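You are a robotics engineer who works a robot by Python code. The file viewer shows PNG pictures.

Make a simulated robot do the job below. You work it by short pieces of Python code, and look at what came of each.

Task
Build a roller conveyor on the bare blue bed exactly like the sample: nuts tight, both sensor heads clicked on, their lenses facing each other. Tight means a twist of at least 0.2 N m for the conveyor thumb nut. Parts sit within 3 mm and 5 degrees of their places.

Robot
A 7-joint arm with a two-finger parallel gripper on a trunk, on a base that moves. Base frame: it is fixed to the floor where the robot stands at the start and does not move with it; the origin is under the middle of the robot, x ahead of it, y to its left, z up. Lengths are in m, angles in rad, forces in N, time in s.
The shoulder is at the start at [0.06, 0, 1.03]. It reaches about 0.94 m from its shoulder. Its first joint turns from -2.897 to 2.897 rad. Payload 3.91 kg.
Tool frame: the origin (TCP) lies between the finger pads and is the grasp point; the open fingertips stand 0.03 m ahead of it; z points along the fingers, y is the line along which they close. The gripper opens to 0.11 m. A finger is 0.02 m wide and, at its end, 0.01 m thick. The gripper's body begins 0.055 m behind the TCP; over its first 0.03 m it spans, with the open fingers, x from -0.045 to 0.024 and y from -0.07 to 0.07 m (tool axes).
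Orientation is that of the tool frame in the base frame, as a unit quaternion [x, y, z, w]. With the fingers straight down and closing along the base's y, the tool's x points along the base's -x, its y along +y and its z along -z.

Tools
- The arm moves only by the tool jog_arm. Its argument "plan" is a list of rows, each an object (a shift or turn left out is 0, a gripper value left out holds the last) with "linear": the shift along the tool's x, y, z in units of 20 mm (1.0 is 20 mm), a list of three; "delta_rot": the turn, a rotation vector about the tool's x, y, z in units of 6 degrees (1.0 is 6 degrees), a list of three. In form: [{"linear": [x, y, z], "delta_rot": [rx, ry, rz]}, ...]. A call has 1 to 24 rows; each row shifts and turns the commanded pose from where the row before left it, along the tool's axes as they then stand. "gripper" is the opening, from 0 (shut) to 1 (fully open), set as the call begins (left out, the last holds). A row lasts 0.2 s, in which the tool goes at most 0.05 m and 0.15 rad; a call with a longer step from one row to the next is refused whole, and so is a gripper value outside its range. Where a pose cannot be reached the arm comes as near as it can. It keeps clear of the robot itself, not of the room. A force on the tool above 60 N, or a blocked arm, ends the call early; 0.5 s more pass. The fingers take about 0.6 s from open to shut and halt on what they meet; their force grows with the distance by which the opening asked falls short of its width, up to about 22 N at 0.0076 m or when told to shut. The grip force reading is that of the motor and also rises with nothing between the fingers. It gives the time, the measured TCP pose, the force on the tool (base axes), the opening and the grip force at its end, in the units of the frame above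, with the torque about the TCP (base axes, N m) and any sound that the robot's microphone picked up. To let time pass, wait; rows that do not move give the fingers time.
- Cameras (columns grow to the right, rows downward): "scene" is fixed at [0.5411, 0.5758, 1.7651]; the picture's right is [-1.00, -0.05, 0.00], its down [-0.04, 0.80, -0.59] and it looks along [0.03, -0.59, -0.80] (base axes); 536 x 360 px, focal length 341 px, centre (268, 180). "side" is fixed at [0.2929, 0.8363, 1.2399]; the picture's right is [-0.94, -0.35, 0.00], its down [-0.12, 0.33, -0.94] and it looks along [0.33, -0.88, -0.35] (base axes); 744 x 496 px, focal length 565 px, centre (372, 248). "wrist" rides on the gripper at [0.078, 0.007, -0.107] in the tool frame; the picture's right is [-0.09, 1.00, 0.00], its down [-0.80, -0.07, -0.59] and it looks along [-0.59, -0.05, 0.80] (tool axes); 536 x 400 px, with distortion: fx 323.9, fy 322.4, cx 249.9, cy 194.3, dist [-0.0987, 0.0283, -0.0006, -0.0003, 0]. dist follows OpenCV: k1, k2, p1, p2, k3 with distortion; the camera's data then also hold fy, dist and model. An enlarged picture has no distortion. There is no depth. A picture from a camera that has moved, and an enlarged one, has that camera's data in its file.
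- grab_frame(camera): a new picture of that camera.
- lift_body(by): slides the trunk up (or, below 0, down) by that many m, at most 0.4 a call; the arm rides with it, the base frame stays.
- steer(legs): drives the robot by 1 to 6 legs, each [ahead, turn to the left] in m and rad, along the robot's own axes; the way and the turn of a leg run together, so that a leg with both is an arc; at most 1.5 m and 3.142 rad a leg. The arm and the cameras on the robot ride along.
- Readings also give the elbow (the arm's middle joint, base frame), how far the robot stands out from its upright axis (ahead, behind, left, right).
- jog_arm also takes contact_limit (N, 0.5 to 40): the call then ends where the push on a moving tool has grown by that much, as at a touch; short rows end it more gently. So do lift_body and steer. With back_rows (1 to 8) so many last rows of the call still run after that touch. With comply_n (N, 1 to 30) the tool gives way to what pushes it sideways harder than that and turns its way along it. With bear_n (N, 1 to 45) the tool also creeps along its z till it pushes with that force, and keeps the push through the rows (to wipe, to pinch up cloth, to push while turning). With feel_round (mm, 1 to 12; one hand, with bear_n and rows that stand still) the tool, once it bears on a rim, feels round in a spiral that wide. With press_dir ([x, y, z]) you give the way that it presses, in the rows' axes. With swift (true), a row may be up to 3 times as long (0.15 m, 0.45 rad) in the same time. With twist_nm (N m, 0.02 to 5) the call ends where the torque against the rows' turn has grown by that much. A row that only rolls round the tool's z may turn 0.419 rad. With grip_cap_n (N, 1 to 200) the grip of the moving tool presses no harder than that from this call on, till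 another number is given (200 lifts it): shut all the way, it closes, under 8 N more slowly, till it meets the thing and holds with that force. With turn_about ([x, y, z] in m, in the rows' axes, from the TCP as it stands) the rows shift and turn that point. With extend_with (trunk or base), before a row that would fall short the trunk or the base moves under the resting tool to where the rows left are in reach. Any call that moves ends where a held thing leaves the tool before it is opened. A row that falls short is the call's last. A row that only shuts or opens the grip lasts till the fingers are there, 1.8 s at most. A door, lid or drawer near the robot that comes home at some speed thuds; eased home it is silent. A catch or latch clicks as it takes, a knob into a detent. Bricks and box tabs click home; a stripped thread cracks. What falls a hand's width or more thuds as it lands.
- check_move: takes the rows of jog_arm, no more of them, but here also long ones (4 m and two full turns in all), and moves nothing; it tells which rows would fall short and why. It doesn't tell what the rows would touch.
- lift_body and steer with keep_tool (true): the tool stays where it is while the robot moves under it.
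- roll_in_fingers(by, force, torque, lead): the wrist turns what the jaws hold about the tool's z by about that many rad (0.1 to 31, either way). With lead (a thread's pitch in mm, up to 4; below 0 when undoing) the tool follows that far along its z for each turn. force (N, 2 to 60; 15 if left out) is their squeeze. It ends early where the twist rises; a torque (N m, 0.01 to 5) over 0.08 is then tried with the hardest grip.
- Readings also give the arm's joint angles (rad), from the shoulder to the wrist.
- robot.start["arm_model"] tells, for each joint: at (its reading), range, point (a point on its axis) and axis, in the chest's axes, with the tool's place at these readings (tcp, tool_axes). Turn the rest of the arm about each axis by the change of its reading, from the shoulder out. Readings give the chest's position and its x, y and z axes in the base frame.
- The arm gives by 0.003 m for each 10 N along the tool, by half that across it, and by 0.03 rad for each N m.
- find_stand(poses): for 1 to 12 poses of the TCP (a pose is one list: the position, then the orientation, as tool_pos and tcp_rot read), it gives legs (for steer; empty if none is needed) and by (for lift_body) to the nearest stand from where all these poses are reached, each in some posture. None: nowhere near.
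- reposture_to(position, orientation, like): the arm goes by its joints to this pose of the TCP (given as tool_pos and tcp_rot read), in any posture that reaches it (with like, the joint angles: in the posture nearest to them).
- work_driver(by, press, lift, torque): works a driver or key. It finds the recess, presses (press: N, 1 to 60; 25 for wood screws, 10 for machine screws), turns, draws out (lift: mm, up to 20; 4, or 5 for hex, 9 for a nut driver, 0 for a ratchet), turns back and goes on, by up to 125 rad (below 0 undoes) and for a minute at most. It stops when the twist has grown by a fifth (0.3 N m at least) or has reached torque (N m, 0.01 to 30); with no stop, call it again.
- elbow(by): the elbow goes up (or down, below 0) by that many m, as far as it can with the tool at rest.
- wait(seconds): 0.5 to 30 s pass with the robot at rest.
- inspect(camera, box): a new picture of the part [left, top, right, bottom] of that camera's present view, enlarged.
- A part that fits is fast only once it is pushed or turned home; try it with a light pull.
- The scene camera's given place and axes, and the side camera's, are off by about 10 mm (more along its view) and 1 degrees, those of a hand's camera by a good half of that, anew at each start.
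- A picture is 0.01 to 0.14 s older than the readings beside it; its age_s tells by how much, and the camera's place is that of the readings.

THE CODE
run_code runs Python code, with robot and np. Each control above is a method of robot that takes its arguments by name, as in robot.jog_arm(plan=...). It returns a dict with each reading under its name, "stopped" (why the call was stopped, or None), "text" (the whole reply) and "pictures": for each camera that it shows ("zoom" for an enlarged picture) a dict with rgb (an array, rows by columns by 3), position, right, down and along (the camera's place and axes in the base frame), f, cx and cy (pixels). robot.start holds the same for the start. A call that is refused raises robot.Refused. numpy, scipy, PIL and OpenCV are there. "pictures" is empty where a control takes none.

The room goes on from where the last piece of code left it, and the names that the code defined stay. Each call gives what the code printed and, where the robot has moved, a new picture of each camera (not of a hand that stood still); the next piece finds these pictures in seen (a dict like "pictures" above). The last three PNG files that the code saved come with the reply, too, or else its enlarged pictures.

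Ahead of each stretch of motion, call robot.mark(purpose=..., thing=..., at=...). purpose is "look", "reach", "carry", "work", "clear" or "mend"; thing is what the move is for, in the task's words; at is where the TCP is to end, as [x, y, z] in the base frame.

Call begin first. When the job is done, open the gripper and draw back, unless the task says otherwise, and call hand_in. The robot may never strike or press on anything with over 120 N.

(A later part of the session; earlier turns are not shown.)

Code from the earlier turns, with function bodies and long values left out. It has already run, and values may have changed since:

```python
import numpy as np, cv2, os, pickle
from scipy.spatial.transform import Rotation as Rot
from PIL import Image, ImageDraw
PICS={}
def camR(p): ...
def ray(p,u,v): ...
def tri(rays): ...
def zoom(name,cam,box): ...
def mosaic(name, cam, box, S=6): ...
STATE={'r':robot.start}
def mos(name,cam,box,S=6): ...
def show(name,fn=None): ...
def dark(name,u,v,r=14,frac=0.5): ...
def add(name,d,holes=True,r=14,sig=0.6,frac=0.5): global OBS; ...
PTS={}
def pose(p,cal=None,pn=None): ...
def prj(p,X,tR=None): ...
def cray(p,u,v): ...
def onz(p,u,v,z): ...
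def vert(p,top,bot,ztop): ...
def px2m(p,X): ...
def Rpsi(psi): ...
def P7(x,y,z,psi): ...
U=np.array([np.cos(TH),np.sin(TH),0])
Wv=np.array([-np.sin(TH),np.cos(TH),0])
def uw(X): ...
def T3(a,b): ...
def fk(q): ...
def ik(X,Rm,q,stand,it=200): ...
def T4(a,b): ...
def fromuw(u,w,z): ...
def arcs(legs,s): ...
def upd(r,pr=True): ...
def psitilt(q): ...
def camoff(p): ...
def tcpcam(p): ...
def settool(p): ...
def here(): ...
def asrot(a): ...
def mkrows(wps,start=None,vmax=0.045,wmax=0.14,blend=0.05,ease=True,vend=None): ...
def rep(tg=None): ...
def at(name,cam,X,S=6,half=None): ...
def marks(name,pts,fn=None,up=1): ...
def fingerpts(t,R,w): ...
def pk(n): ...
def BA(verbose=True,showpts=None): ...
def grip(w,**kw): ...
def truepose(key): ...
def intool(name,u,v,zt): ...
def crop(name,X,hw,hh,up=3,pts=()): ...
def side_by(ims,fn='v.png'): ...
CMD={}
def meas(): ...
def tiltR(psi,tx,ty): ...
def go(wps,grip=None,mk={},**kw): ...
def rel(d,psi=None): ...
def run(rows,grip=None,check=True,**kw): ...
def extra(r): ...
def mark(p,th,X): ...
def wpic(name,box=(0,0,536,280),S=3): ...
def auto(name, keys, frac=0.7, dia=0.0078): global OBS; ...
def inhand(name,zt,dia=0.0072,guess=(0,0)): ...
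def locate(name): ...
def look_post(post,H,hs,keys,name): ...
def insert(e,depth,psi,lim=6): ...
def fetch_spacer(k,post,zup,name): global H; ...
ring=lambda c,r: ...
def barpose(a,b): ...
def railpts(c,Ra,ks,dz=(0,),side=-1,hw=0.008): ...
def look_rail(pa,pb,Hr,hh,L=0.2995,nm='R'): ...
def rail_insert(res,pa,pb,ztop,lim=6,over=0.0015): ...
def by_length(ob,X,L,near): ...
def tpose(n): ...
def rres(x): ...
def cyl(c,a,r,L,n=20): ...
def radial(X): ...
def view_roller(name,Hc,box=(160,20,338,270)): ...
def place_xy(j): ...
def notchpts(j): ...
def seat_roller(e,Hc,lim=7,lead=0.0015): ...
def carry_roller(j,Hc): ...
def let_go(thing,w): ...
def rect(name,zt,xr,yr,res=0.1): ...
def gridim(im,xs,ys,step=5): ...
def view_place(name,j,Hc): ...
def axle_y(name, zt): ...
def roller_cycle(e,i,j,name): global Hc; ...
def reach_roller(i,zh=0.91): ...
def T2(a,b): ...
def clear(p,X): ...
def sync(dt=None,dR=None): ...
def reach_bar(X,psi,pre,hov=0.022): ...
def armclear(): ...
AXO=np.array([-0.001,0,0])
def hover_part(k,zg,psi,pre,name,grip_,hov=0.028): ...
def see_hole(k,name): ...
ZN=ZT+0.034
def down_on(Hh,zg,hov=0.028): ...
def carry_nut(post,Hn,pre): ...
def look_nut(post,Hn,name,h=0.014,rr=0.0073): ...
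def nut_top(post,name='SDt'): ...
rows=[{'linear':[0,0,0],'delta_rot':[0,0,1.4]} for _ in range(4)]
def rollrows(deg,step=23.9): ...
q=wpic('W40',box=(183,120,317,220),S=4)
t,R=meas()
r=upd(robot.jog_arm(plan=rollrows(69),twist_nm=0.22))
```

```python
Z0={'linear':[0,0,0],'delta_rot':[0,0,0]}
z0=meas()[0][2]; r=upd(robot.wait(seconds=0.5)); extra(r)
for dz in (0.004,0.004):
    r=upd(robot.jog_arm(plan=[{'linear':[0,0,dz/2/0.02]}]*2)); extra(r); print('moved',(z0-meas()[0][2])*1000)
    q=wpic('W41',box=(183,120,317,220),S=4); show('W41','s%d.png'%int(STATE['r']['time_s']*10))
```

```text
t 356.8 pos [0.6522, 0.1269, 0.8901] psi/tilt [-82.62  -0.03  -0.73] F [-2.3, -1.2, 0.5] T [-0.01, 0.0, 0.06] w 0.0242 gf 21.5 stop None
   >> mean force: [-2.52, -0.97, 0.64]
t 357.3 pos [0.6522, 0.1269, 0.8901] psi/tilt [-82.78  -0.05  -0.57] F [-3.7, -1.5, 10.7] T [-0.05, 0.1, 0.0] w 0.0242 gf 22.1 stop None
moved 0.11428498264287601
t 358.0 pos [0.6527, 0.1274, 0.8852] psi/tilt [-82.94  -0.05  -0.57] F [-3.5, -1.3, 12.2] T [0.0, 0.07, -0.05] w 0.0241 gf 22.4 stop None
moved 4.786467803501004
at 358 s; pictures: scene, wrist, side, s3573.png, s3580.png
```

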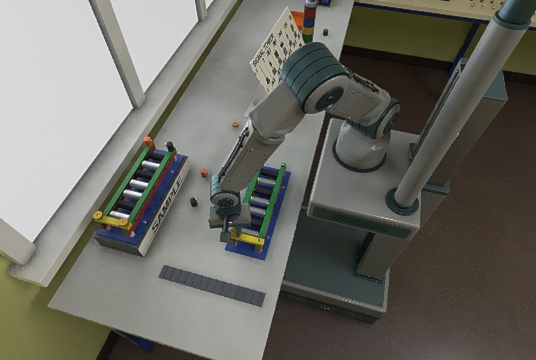

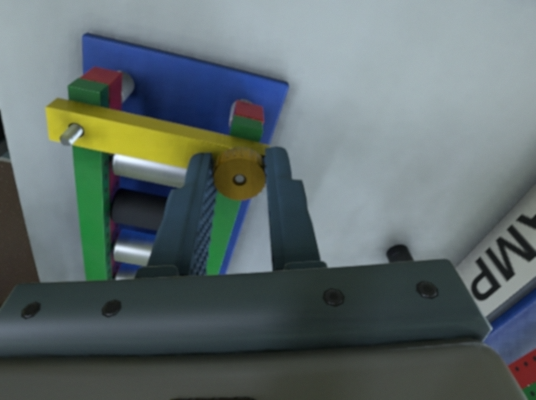

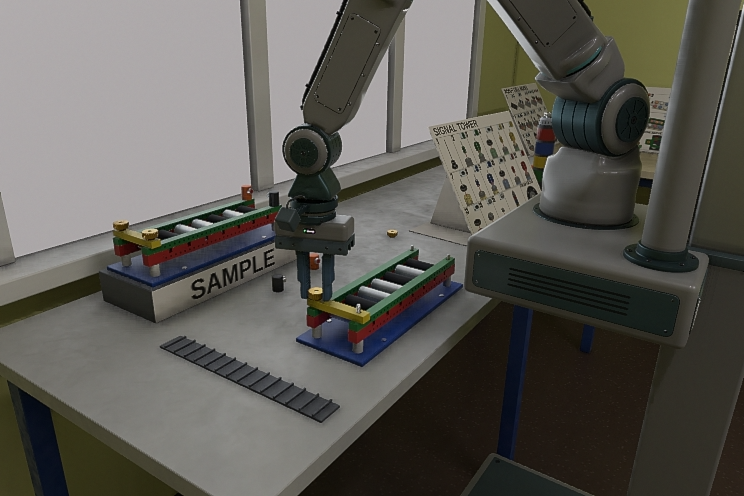

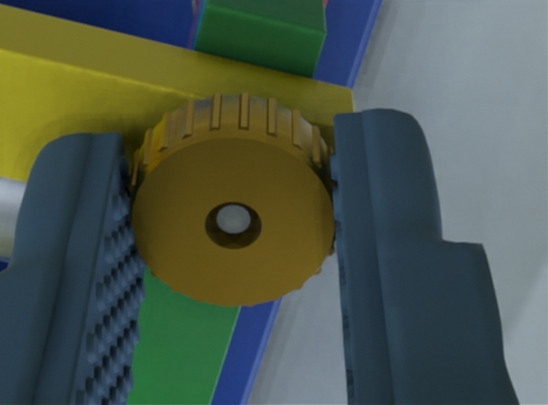

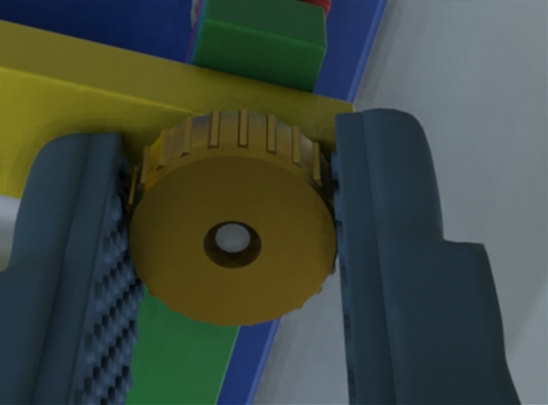

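```python
r=upd(robot.jog_arm(plan=[{'linear':[0,0,-0.1]}]*2)); extra(r)
grip(0.033); sync()
PB=PTS['Bt']; NT=0.8667
mark('mend','thumb nut',[PB[0],PB[1],NT+0.03])
tg=np.r_[PB[:2],NT+0.0345]-Rpsi(-5).apply(AXO)
t,R=meas(); CMD['R']=R
go([(CMD['t']*[1,1,0]+[0,0,NT+0.038],Rpsi(-60),.004),(tg,-5)])
q=wpic('W42',box=(183,110,317,210),S=4); t,R=meas()
A,xs,ys=rect('W42',t[2]-NT,(18,-18),(-18,18),res=0.06); side_by([gridim(A,np.round(xs,2),np.round(ys,2),3)])
```

```text
t 358.6 pos [0.6527, 0.1274, 0.8852] psi/tilt [-82.94  -0.12  -0.66] F [-3.4, -1.2, 1.8] T [0.04, -0.01, -0.03] w 0.0242 gf 21.8 stop None
t 359.2 pos [0.6524, 0.126, 0.8853] psi/tilt [-83.03  -0.12  -0.66] F [-0.5, 0.0, 0.0] T [-0.02, 0.03, 0.0] w 0.0332 gf 0.1 stop None
   >> mean force: [-1.42, -0.57, 0.97]
sync [0.6529 0.1262 0.8848] [-83.17  -0.08  -0.6 ]
t 361.9 pos [0.6519, 0.1284, 0.902] psi/tilt [-4.7   0.23  0.11] F [0.8, -0.2, 0.2] T [-0.01, 0.0, -0.03] w 0.0332 gf 0.1 stop None
   meas [0.6521 0.1287 0.9018] [-4.79  0.12  0.12] cmd [0.6515 0.1265 0.9012] [-5.  0.  0.] err [0.6 2.2 0.6] q [-0.834, 0.66, -0.031, 2.049, 0.049, 0.431, 0.614] trunk 0.034
at 362 s; pictures: scene, wrist, side, v.png
```

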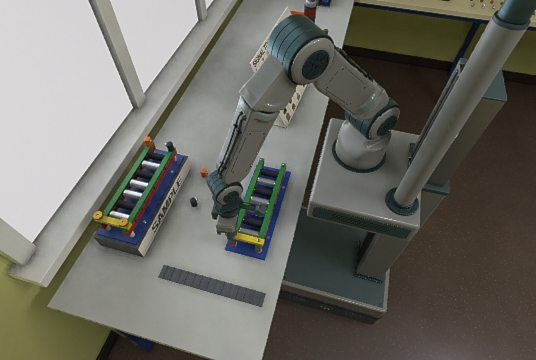

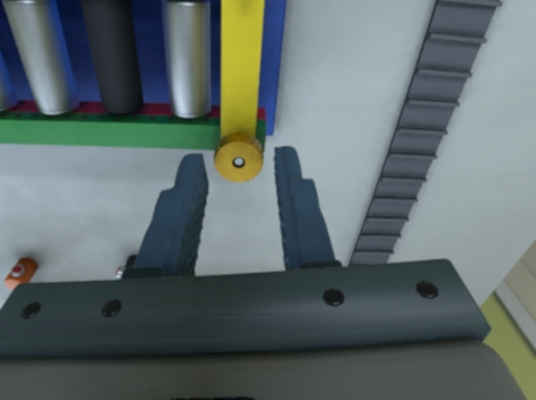

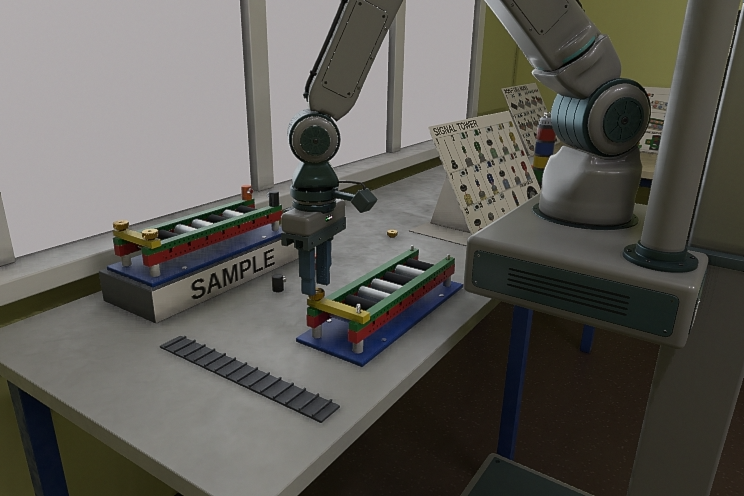

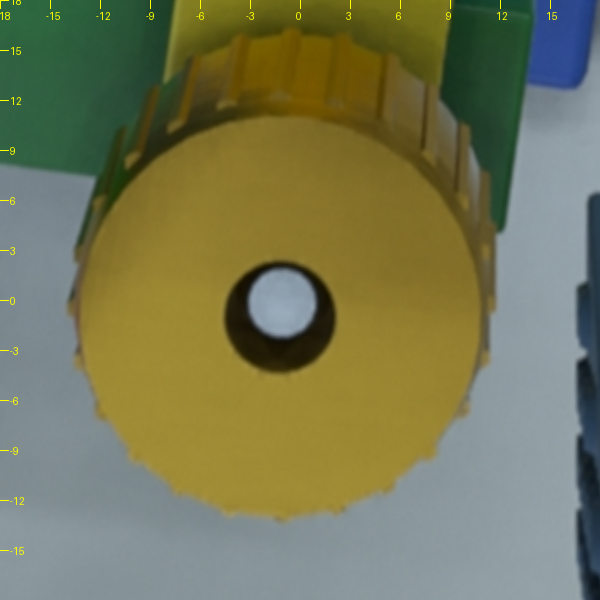

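```python
at('SD_a','side',PTS['Bt'],half=(30,25))
mark('work','thumb nut',[PB[0],PB[1],NT+0.03])
run([{'linear':[0,-0.05,0.05]},{'linear':[0,0,0.05]},{'linear':[0,0,0.04]}],grip=0.017)
r=upd(robot.jog_arm(plan=[Z0]*6,bear_n=40)); extra(r)
at('SD_b','side',PTS['Bt'],half=(30,25))
side_by([crop('SD_a',PTS['Bt']-[0,0,.004],80,70,5)[0],crop('SD_b',PTS['Bt']-[0,0,.004],80,70,5)[0]])
```

```text
t 362.7 pos [0.6507, 0.1284, 0.898] psi/tilt [-4.7   0.23  0.11] F [0.8, 0.3, 0.9] T [-0.01, 0.02, 0.01] w 0.0168 gf 0.1 stop None
   meas [0.6514 0.1276 0.8967] [-4.82  0.13  0.13] cmd [0.6515 0.1255 0.8984] [-5.  0.  0.] err [-0.   2.1 -1.7] q [-0.833, 0.667, -0.03, 2.051, 0.047, 0.422, 0.613] trunk 0.034
t 364.1 pos [0.6506, 0.1284, 0.8978] psi/tilt [-4.7   0.35  0.21] F [-4.5, 0.0, 41.6] T [-0.12, 0.2, -0.04] w 0.0171 gf 0.2 stop None
   >> mean force: [-2.52, -1.64, 29.41]
at 364 s; pictures: scene, wrist, side, v.png
```

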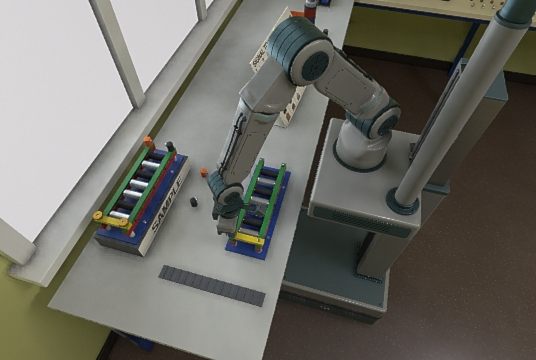

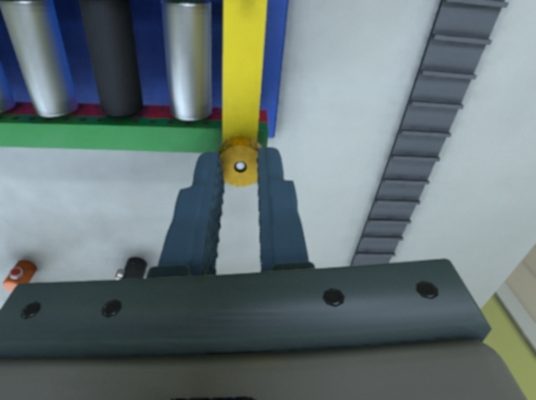

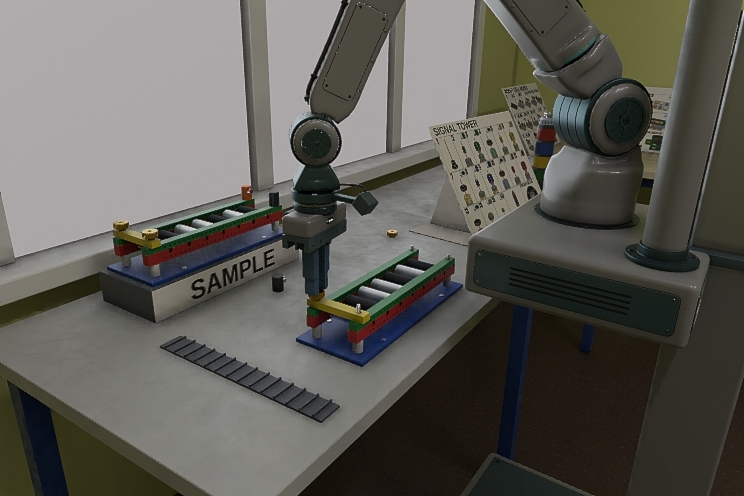

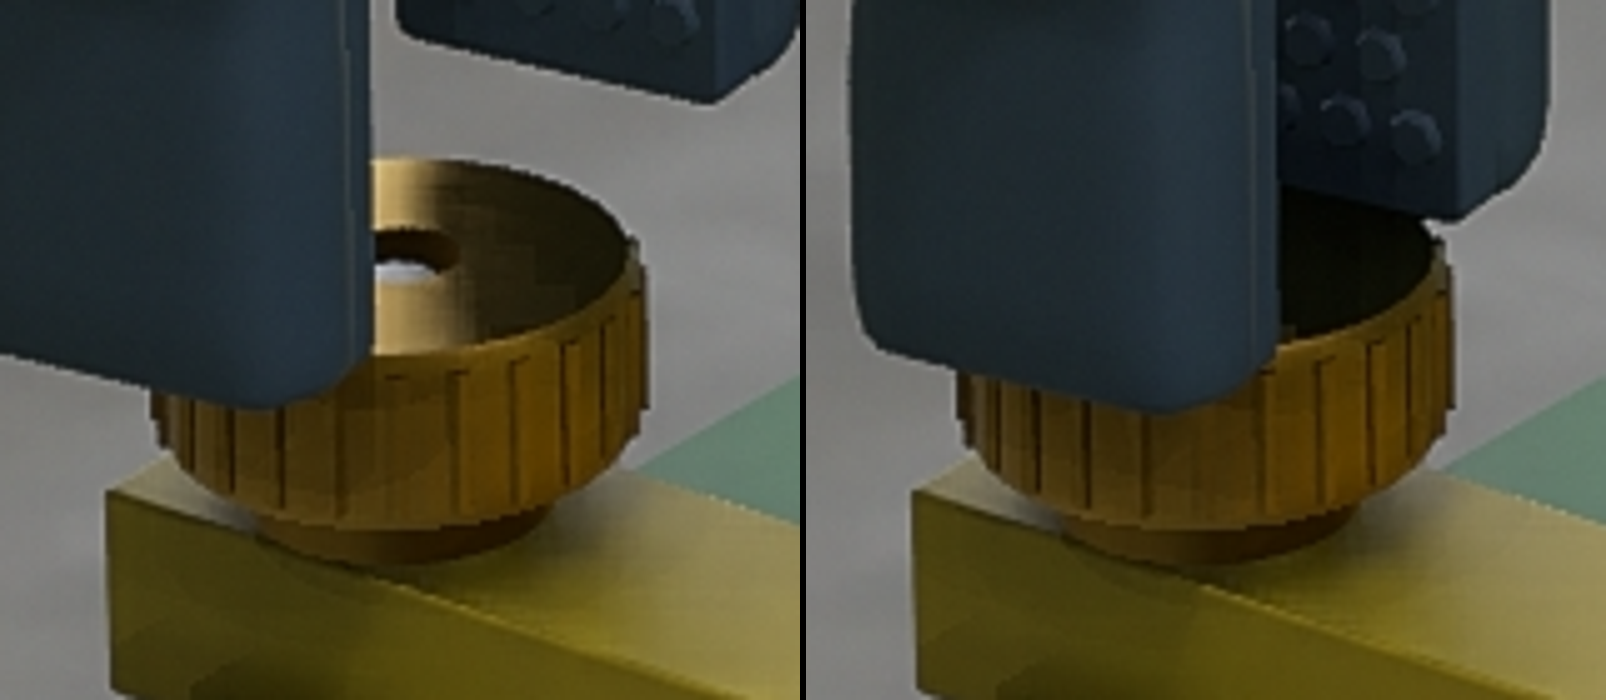

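```python
r=upd(robot.jog_arm(plan=[{'delta_rot':[0,0,0.7]}]*7,bear_n=42,twist_nm=0.25)); extra(r)
at('SD_c','side',PTS['Bt'],half=(30,25))
side_by([crop('SD_b',PTS['Bt']-[0,0,.004],80,70,5)[0],crop('SD_c',PTS['Bt']-[0,0,.004],80,70,5)[0]])
```

```text
t 367.4 pos [0.6537, 0.1269, 0.899] psi/tilt [-33.61   0.35   0.37] F [-0.3, -1.5, 42.2] T [-0.14, 0.14, 0.19] w 0.0171 gf 0.1 stop None
at 367 s; pictures: scene, wrist, side, v.png
```

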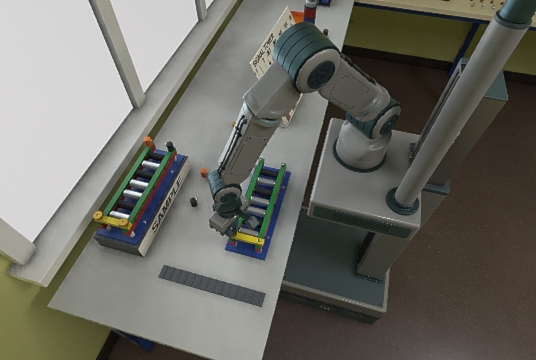

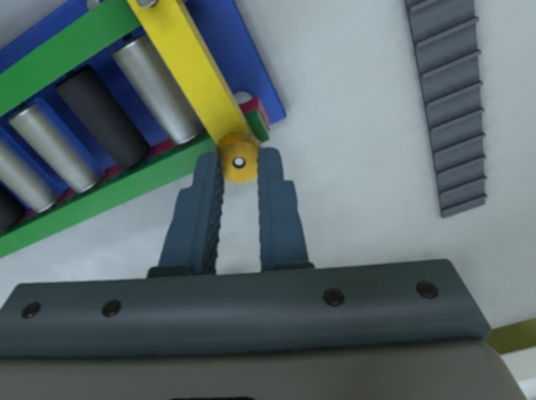

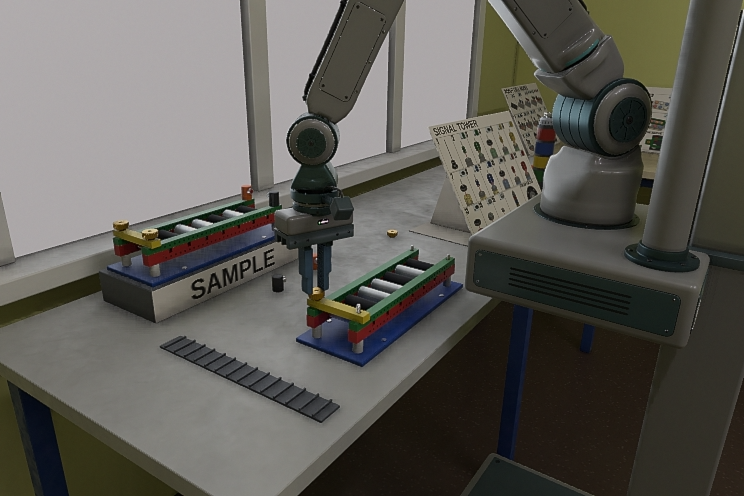

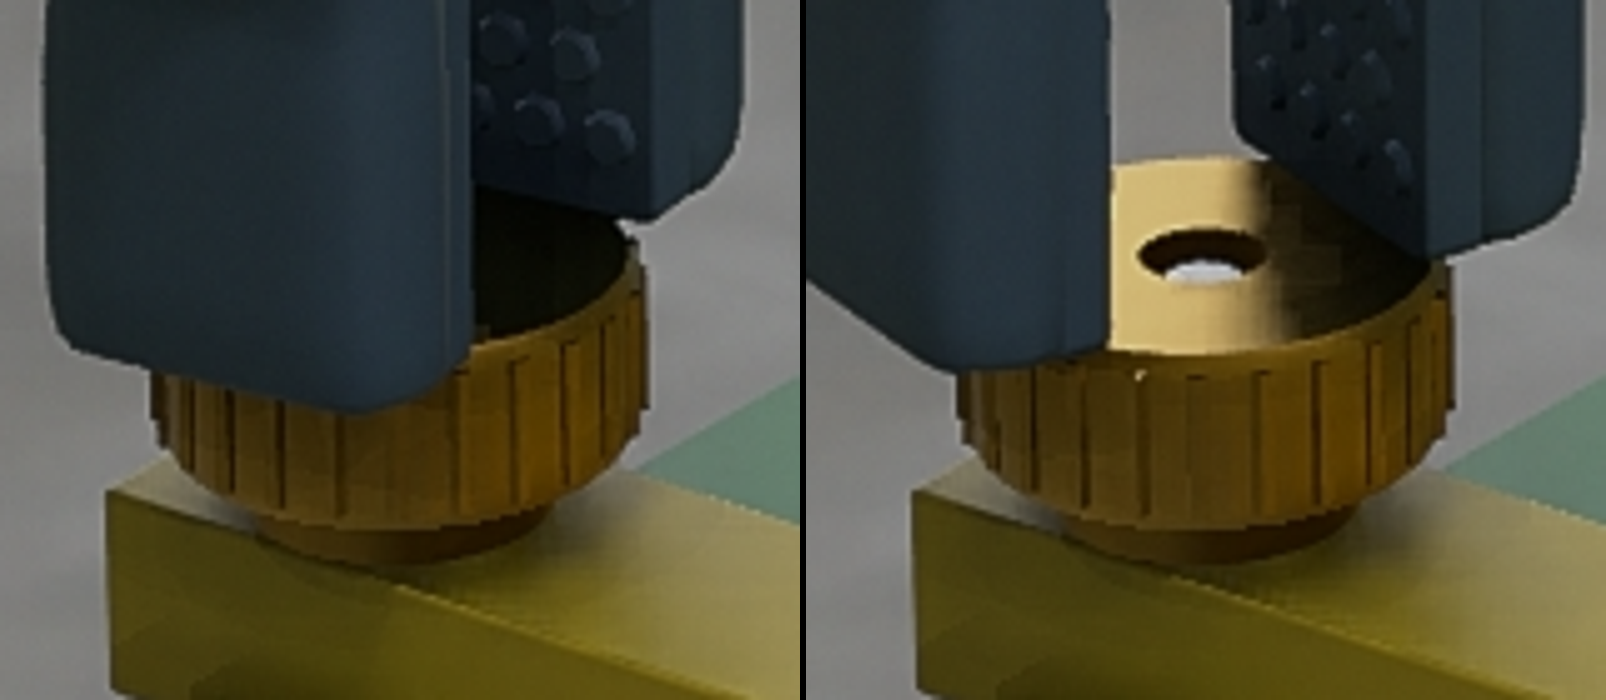

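```python
for i in range(3):
    r=upd(robot.wait(seconds=0.5))
def unwrap(name,post,z0=0.8590,z1=0.8645,rad=0.0124):
    p=PICS[name]; c=PTS[post]; t,_=pose(p); a0=np.arctan2(*(t-c)[[1,0]])
    an=np.radians(np.arange(-60,60,0.1))+a0; zs=np.linspace(z0,z1,24)
    P=np.stack([c[0]+rad*np.cos(an)[None]+0*zs[:,None],c[1]+rad*np.sin(an)[None]+0*zs[:,None],zs[:,None]+0*an[None]],-1)
    uv=prj(p,P).astype(np.float32)-0.5
    return cv2.remap(p['rgb'],uv[...,0],uv[...,1],cv2.INTER_CUBIC)
names=['SDv','SDw','SDx','SDy','SDz','SD_a','SD_b','SD_c']
im=np.vstack([cv2.resize(np.clip(unwrap(n,'Bt').astype(float)*1.8,0,255).astype(np.uint8),(1200,60)) for n in names]); Image.fromarray(im).save('u.png')
```

```text
t 367.9 pos [0.6537, 0.127, 0.8989] psi/tilt [-33.72   0.43   0.23] F [0.3, -2.3, 41.9] T [-0.2, 0.15, 0.13] w 0.0171 gf 0.6 stop None
t 368.4 pos [0.6537, 0.127, 0.8989] psi/tilt [-33.72   0.43   0.23] F [0.4, -2.6, 41.6] T [-0.16, 0.13, 0.11] w 0.0171 gf 0.3 stop None
t 368.9 pos [0.6537, 0.127, 0.8989] psi/tilt [-33.72   0.43   0.23] F [0.4, -1.9, 42.0] T [-0.17, 0.13, 0.11] w 0.0171 gf 0.1 stop None
at 369 s; pictures: scene, wrist, side, u.png
```

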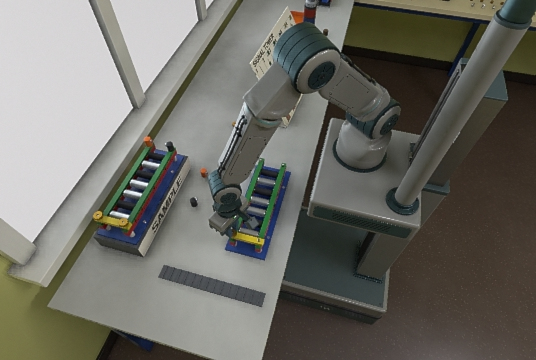

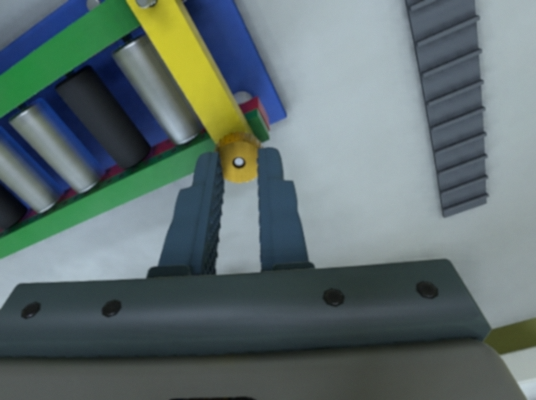

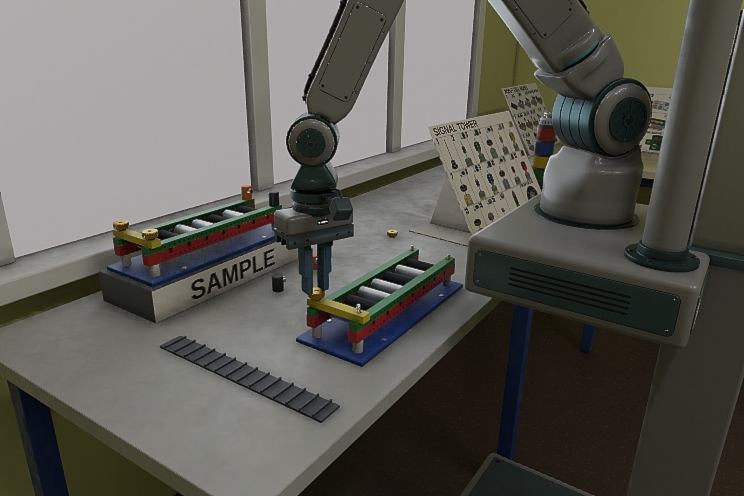

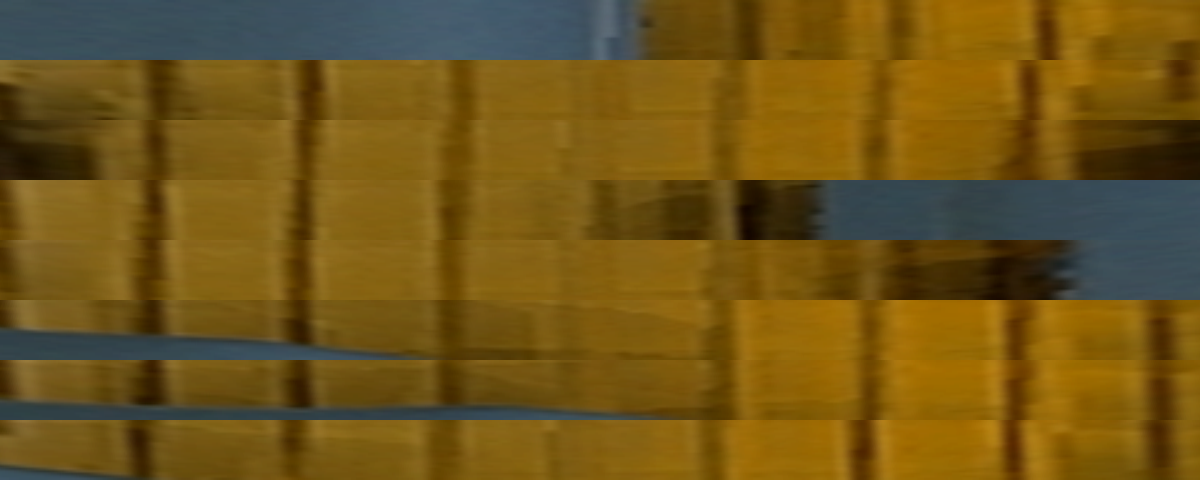

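```python
r=upd(robot.jog_arm(plan=[{'linear':[0,0,0.08]}]*2)); extra(r)
if not r['stopped'] and r['ft_force'][2]<57:
    for i in range(4):
        r=upd(robot.jog_arm(plan=[{'delta_rot':[0,0,0.15]}])); extra(r)
        if r['stopped']: break
at('SD_d','side',PTS['Bt'],half=(30,25))
im=np.vstack([cv2.resize(np.clip(unwrap(n,'Bt').astype(float)*1.8,0,255).astype(np.uint8),(1200,60)) for n in ['SD_b','SD_c','SD_d']]); Image.fromarray(im).save('u.png')
```

```text
t 369.5 pos [0.6537, 0.127, 0.8989] psi/tilt [-33.83   0.29   0.15] F [-0.2, -4.2, 50.3] T [-0.24, 0.2, 0.08] w 0.0171 gf 0.4 stop None
t 370.0 pos [0.6538, 0.127, 0.8989] psi/tilt [-34.55   0.4    0.12] F [-0.1, -4.3, 49.6] T [-0.24, 0.17, 0.22] w 0.0171 gf 0.6 stop None
t 370.4 pos [0.6538, 0.1268, 0.8989] psi/tilt [-35.27   0.65   0.15] F [-0.6, -3.1, 49.5] T [-0.19, 0.2, 0.23] w 0.0171 gf 0.7 stop None
t 370.9 pos [0.6539, 0.1268, 0.8989] psi/tilt [-36.11   0.58   0.29] F [0.4, -4.3, 48.4] T [-0.25, 0.2, 0.22] w 0.0171 gf 0.2 stop None
t 371.3 pos [0.654, 0.1267, 0.8989] psi/tilt [-37.09   0.47   0.33] F [-0.4, -1.9, 52.7] T [-0.24, 0.21, 0.25] w 0.0171 gf 0.5 stop None
at 371 s; pictures: scene, wrist, side, u.png
```

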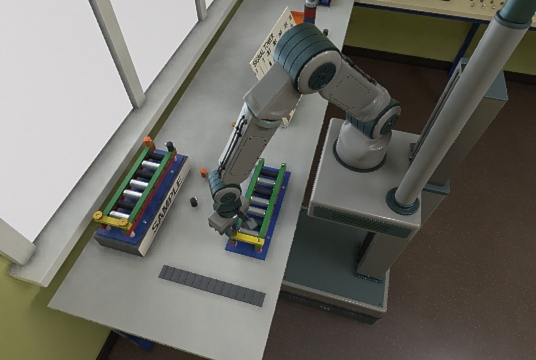

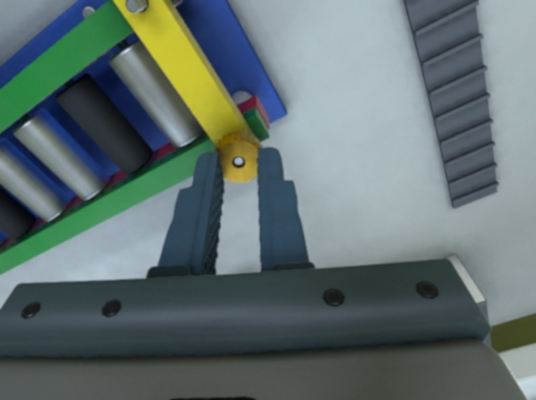

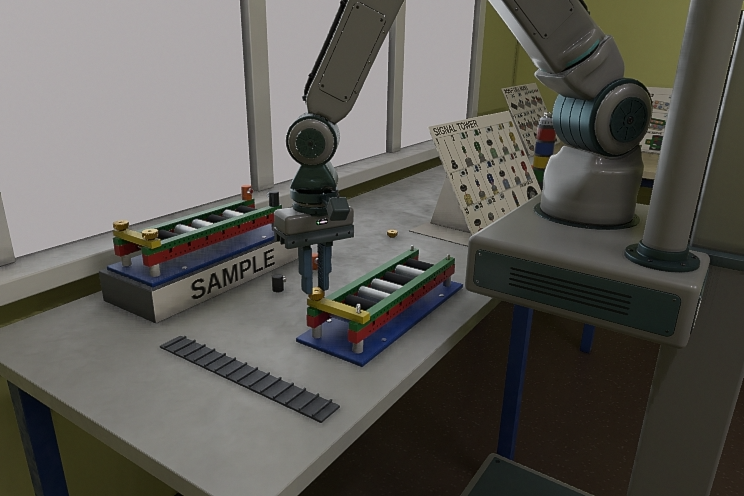

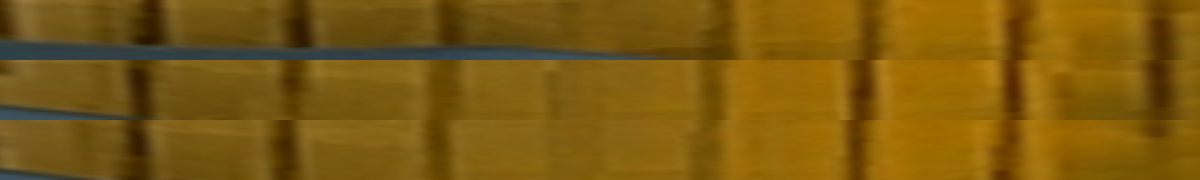

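```python
r=upd(robot.jog_arm(plan=[{'linear':[0,0,0.035],'delta_rot':[0,0,0.1]}]*2+[{'delta_rot':[0,0,0.1]}]*10)); extra(r)
if not r['stopped']:
    for i in range(2):
        r=upd(robot.jog_arm(plan=[{'delta_rot':[0,0,0.15]}])); extra(r)
        if r['stopped']: break
at('SD_e','side',PTS['Bt'],half=(30,25))
im=np.vstack([cv2.resize(np.clip(unwrap(n,'Bt').astype(float)*1.8,0,255).astype(np.uint8),(1200,60)) for n in ['SD_b','SD_c','SD_d','SD_e']]); Image.fromarray(im).save('u.png')
```

```text
t 373.9 pos [0.6535, 0.1258, 0.897] psi/tilt [-44.56   0.39   0.34] F [1.6, -5.9, 55.1] T [-0.25, 0.2, 0.14] w 0.0181 gf 2.6 stop None
t 374.3 pos [0.6536, 0.1256, 0.897] psi/tilt [-45.54   0.43   0.44] F [1.4, -6.0, 53.6] T [-0.23, 0.26, 0.09] w 0.0182 gf 2.4 stop None
t 374.7 pos [0.6537, 0.1256, 0.897] psi/tilt [-46.41   0.41   0.08] F [1.8, -6.8, 54.7] T [-0.09, 0.17, 0.15] w 0.0184 gf 3.4 stop None
at 375 s; pictures: scene, wrist, side, u.png
```

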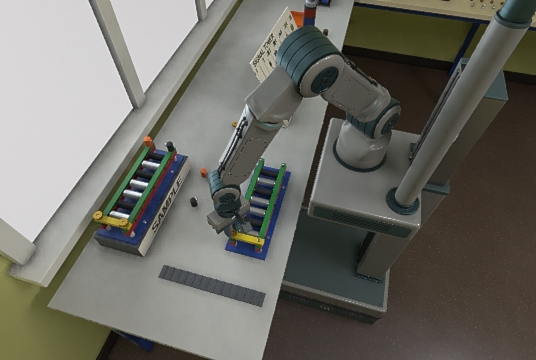

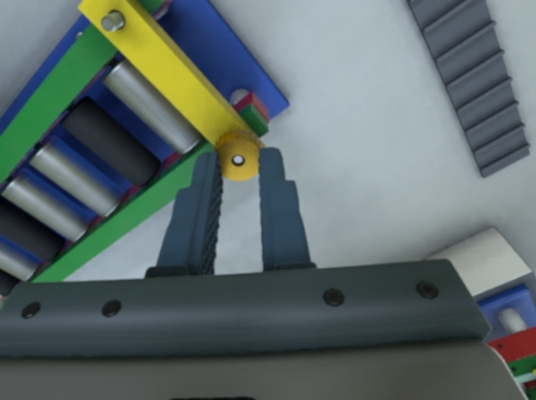

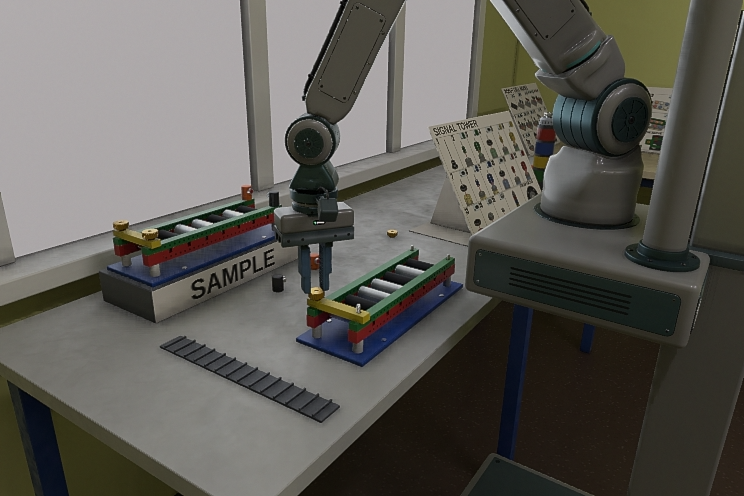

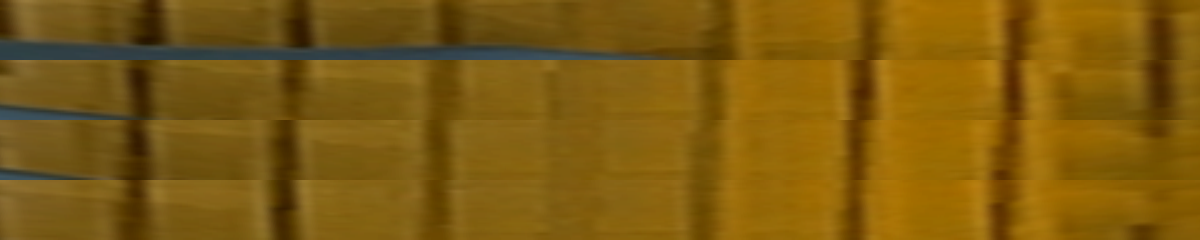

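```python
mark('clear','thumb nut',[PB[0],PB[1],0.925])
r=upd(robot.jog_arm(plan=[{'linear':[0,0,-0.5]},{'linear':[0,0,-0.9]},{'linear':[0,0,-0.7]}])); extra(r)
sync(); t,R=meas(); CMD['R']=Rot.from_rotvec(0.5*(R*CMD['R'].inv()).as_rotvec())*CMD['R']
at('SD_f','side',PTS['Bt'],half=(30,25)); a=crop('SD_f',PTS['Bt']-[0,0,.008],100,90,3)[0]
mark('reach','thumb nut',np.r_[PTS['n2'][:2],ZN])
X=np.r_[PTS['n2'][:2],ZN]
Hh,e=hover_part('n2',ZN,-30,lambda X:[(CMD['t']+[0,0,.012]-0.02*Wv,CMD['R'],.02),(fromuw(.74,-.10,.925),-30,.08)],'W43',0.040,hov=0.035); armclear()
side_by([a,Image.open('h.png').copy()]); os.remove('h.png')
```

```text
t 375.8 pos [0.6515, 0.1273, 0.9175] psi/tilt [-46.52  -0.09  -0.21] F [0.1, -0.8, -0.2] T [0.03, -0.02, 0.02] w 0.0169 gf 0.1 stop None
sync [0.6519 0.1269 0.9171] [-46.61  -0.11  -0.09]
t 379.1 pos [0.7004, -0.3942, 0.8474] psi/tilt [-30.27   0.08  -0.14] F [0.1, 0.6, -0.2] T [-0.01, -0.02, -0.01] w 0.0401 gf 0.2 stop None
   meas [ 0.7011 -0.3944  0.8466] [-30.3    0.05  -0.08] cmd [ 0.7012 -0.3933  0.8487] [-30.  -0.  -0.] err [-0.1 -1.1 -2.1] q [0.304, 0.869, -0.066, 1.805, 0.11, 0.469, -0.152] trunk 0.034
hole in tool [-1.4001  1.2273 53.6625] (42.9, 48.4)
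axis clearance to sign [0.428 0.354 0.248 0.076 0.075 0.092]
at 379 s; pictures: scene, wrist, side, v.png
```

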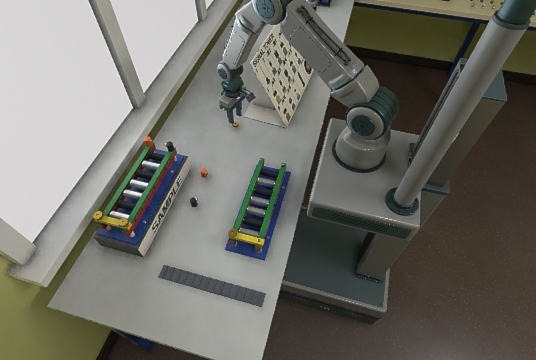

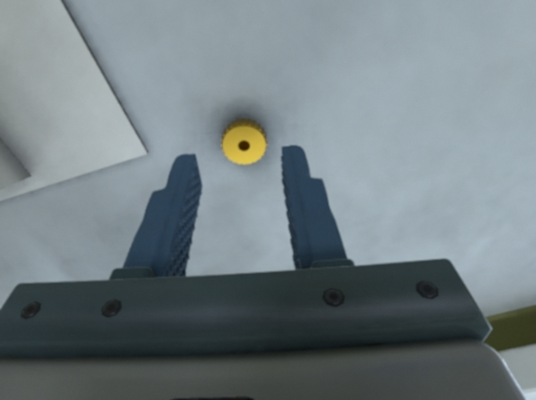

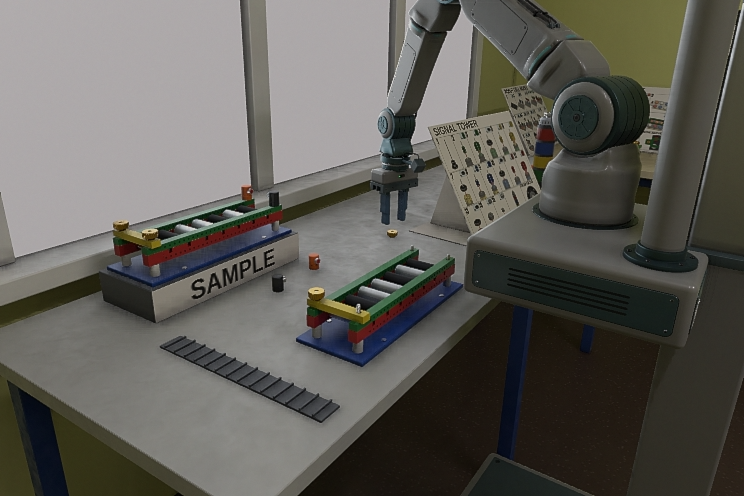

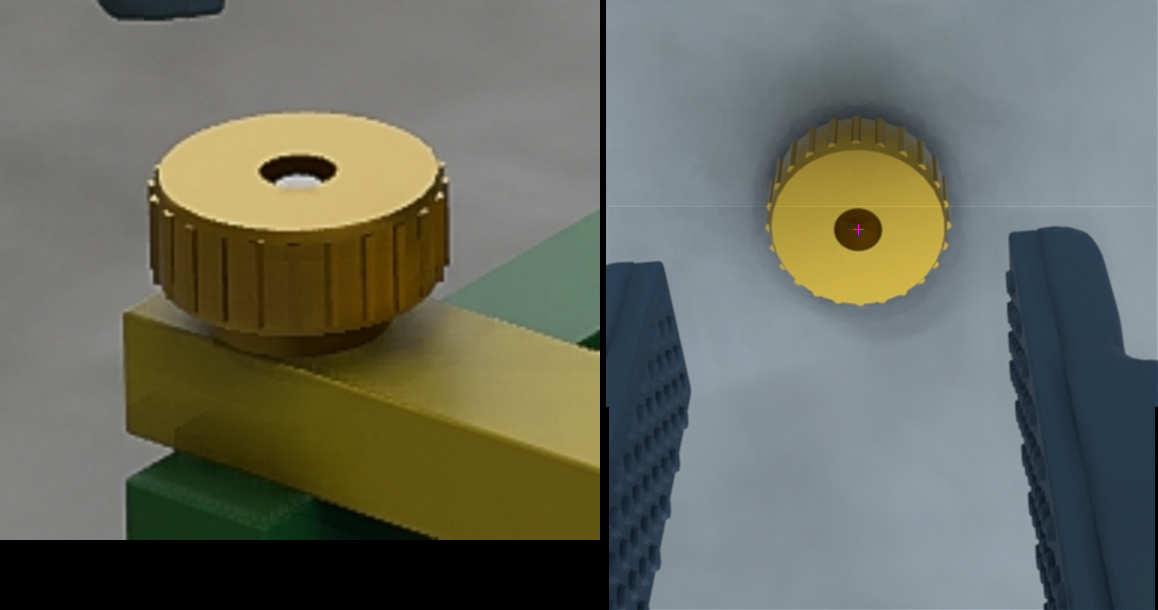

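```python
down_on(Hh,ZN,hov=0.033); armclear()
Hh,e=see_hole('n2','W44')
assert np.linalg.norm((Hh-AXO)[:2])<0.002
r=grip(0); assert 0.022<r['gripper_width']<0.029
Hn,e=see_hole('n2','W45'); os.remove('h.png')
carry_nut('At',Hn,[(CMD['t']*[1,1,0]+0.015*Wv+[0,0,.86],CMD['R'],.025),(fromuw(.70,-.06,.925),-25,.08)])
bot=look_nut('At',Hn,'W46',h=0.0132)
```

```text
t 380.6 pos [0.7017, -0.3926, 0.8157] psi/tilt [-30.27   0.08  -0.14] F [1.3, 0.2, -0.5] T [-0.01, 0.02, -0.02] w 0.0401 gf 0.0 stop None
   meas [ 0.7017 -0.3927  0.8145] [-30.27   0.08  -0.07] cmd [ 0.702  -0.3923  0.8152] [-30.  -0.  -0.] err [-0.2 -0.4 -0.7] q [0.304, 0.941, -0.058, 1.784, 0.115, 0.419, -0.15] trunk 0.034
axis clearance to sign [0.42  0.329 0.221 0.076 0.082 0.108]
hole in tool [-2.0804 -1.2617 21.5355] (46.4, 56.2)
t 381.1 pos [0.7017, -0.3925, 0.8154] psi/tilt [-30.27   0.08  -0.14] F [0.2, -0.4, -0.1] T [0.03, -0.02, 0.01] w 0.0238 gf 21.7 stop None
   >> mean force: [-0.1, 0.06, -0.02]
hole in tool [-2.2512 -0.2388 21.2285] (46.4, 56.3)
t 384.8 pos [0.5718, 0.1425, 0.9067] psi/tilt [-12.97   0.24   0.09] F [1.5, 0.0, -0.7] T [-0.04, -0.01, 0.01] w 0.0238 gf 22.0 stop None
   meas [0.572  0.1426 0.906 ] [-13.15   0.19   0.13] cmd [0.5723 0.1447 0.9063] [-12.95   0.    -0.  ] err [-0.3 -2.1 -0.3] q [-1.03, 0.576, -0.091, 2.234, 0.152, 0.333, 0.806] trunk 0.034
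post - part (u,w,z) mm [-0.    2.38 -6.77]
(108, 96, 5) mm/px 0.04932229687548712
at 385 s; pictures: scene, wrist, side, v.png
```

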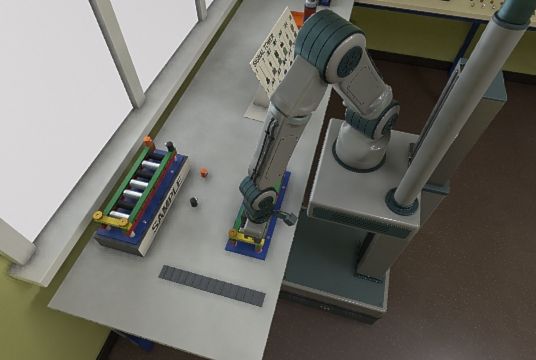

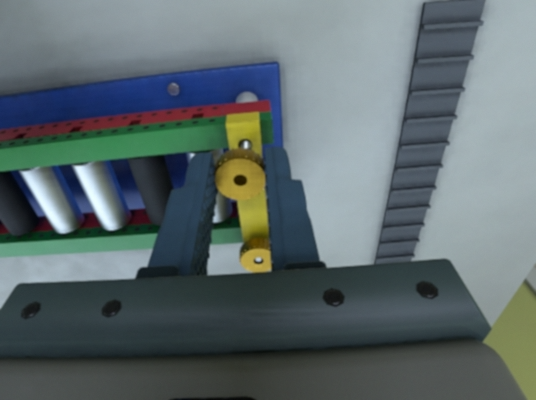

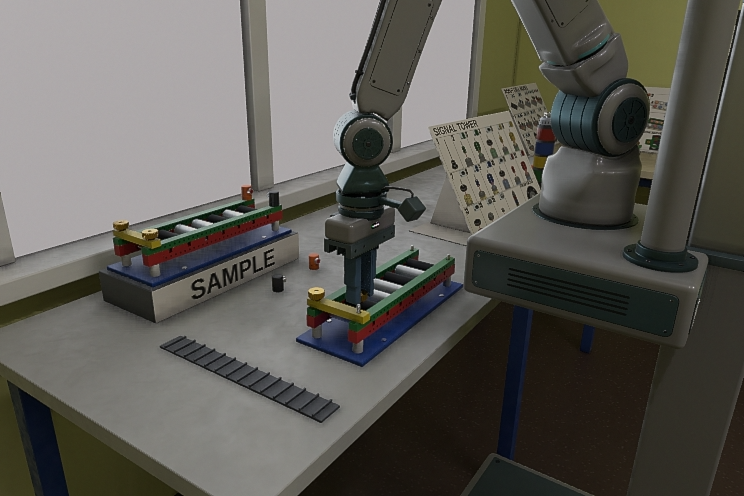

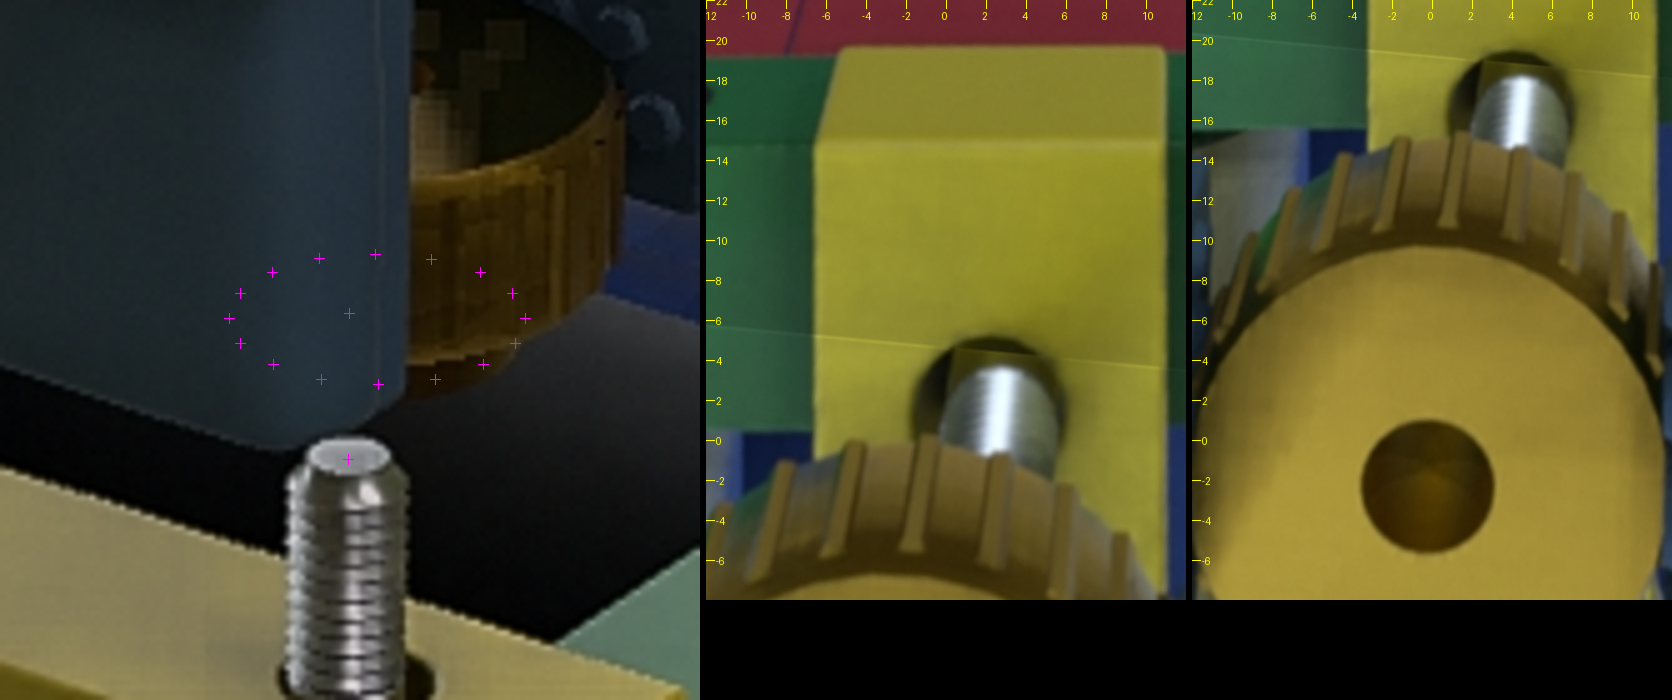

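```python
t0=CMD['t']+0.0023*Wv-0.0002*U
r=go([(t0-[0,0,.004],CMD['R'])],mk=dict(vmax=0.002))
bot=look_nut('At',Hn,'W47',h=0.0138)
```

```text
t 386.2 pos [0.5721, 0.1479, 0.9019] psi/tilt [-12.97   0.24   0.09] F [0.3, 0.5, -1.3] T [0.01, 0.02, 0.04] w 0.0238 gf 21.8 stop None
   meas [0.5726 0.147  0.9016] [-13.16   0.2    0.12] cmd [0.5726 0.147  0.9023] [-12.95   0.    -0.  ] err [ 0.   0.1 -0.7] q [-1.038, 0.59, -0.089, 2.222, 0.154, 0.33, 0.813] trunk 0.034
post - part (u,w,z) mm [ 0.4  -2.05 -1.72]
(108, 96, 5) mm/px 0.04921058338701753
at 386 s; pictures: scene, wrist, side, v.png
```

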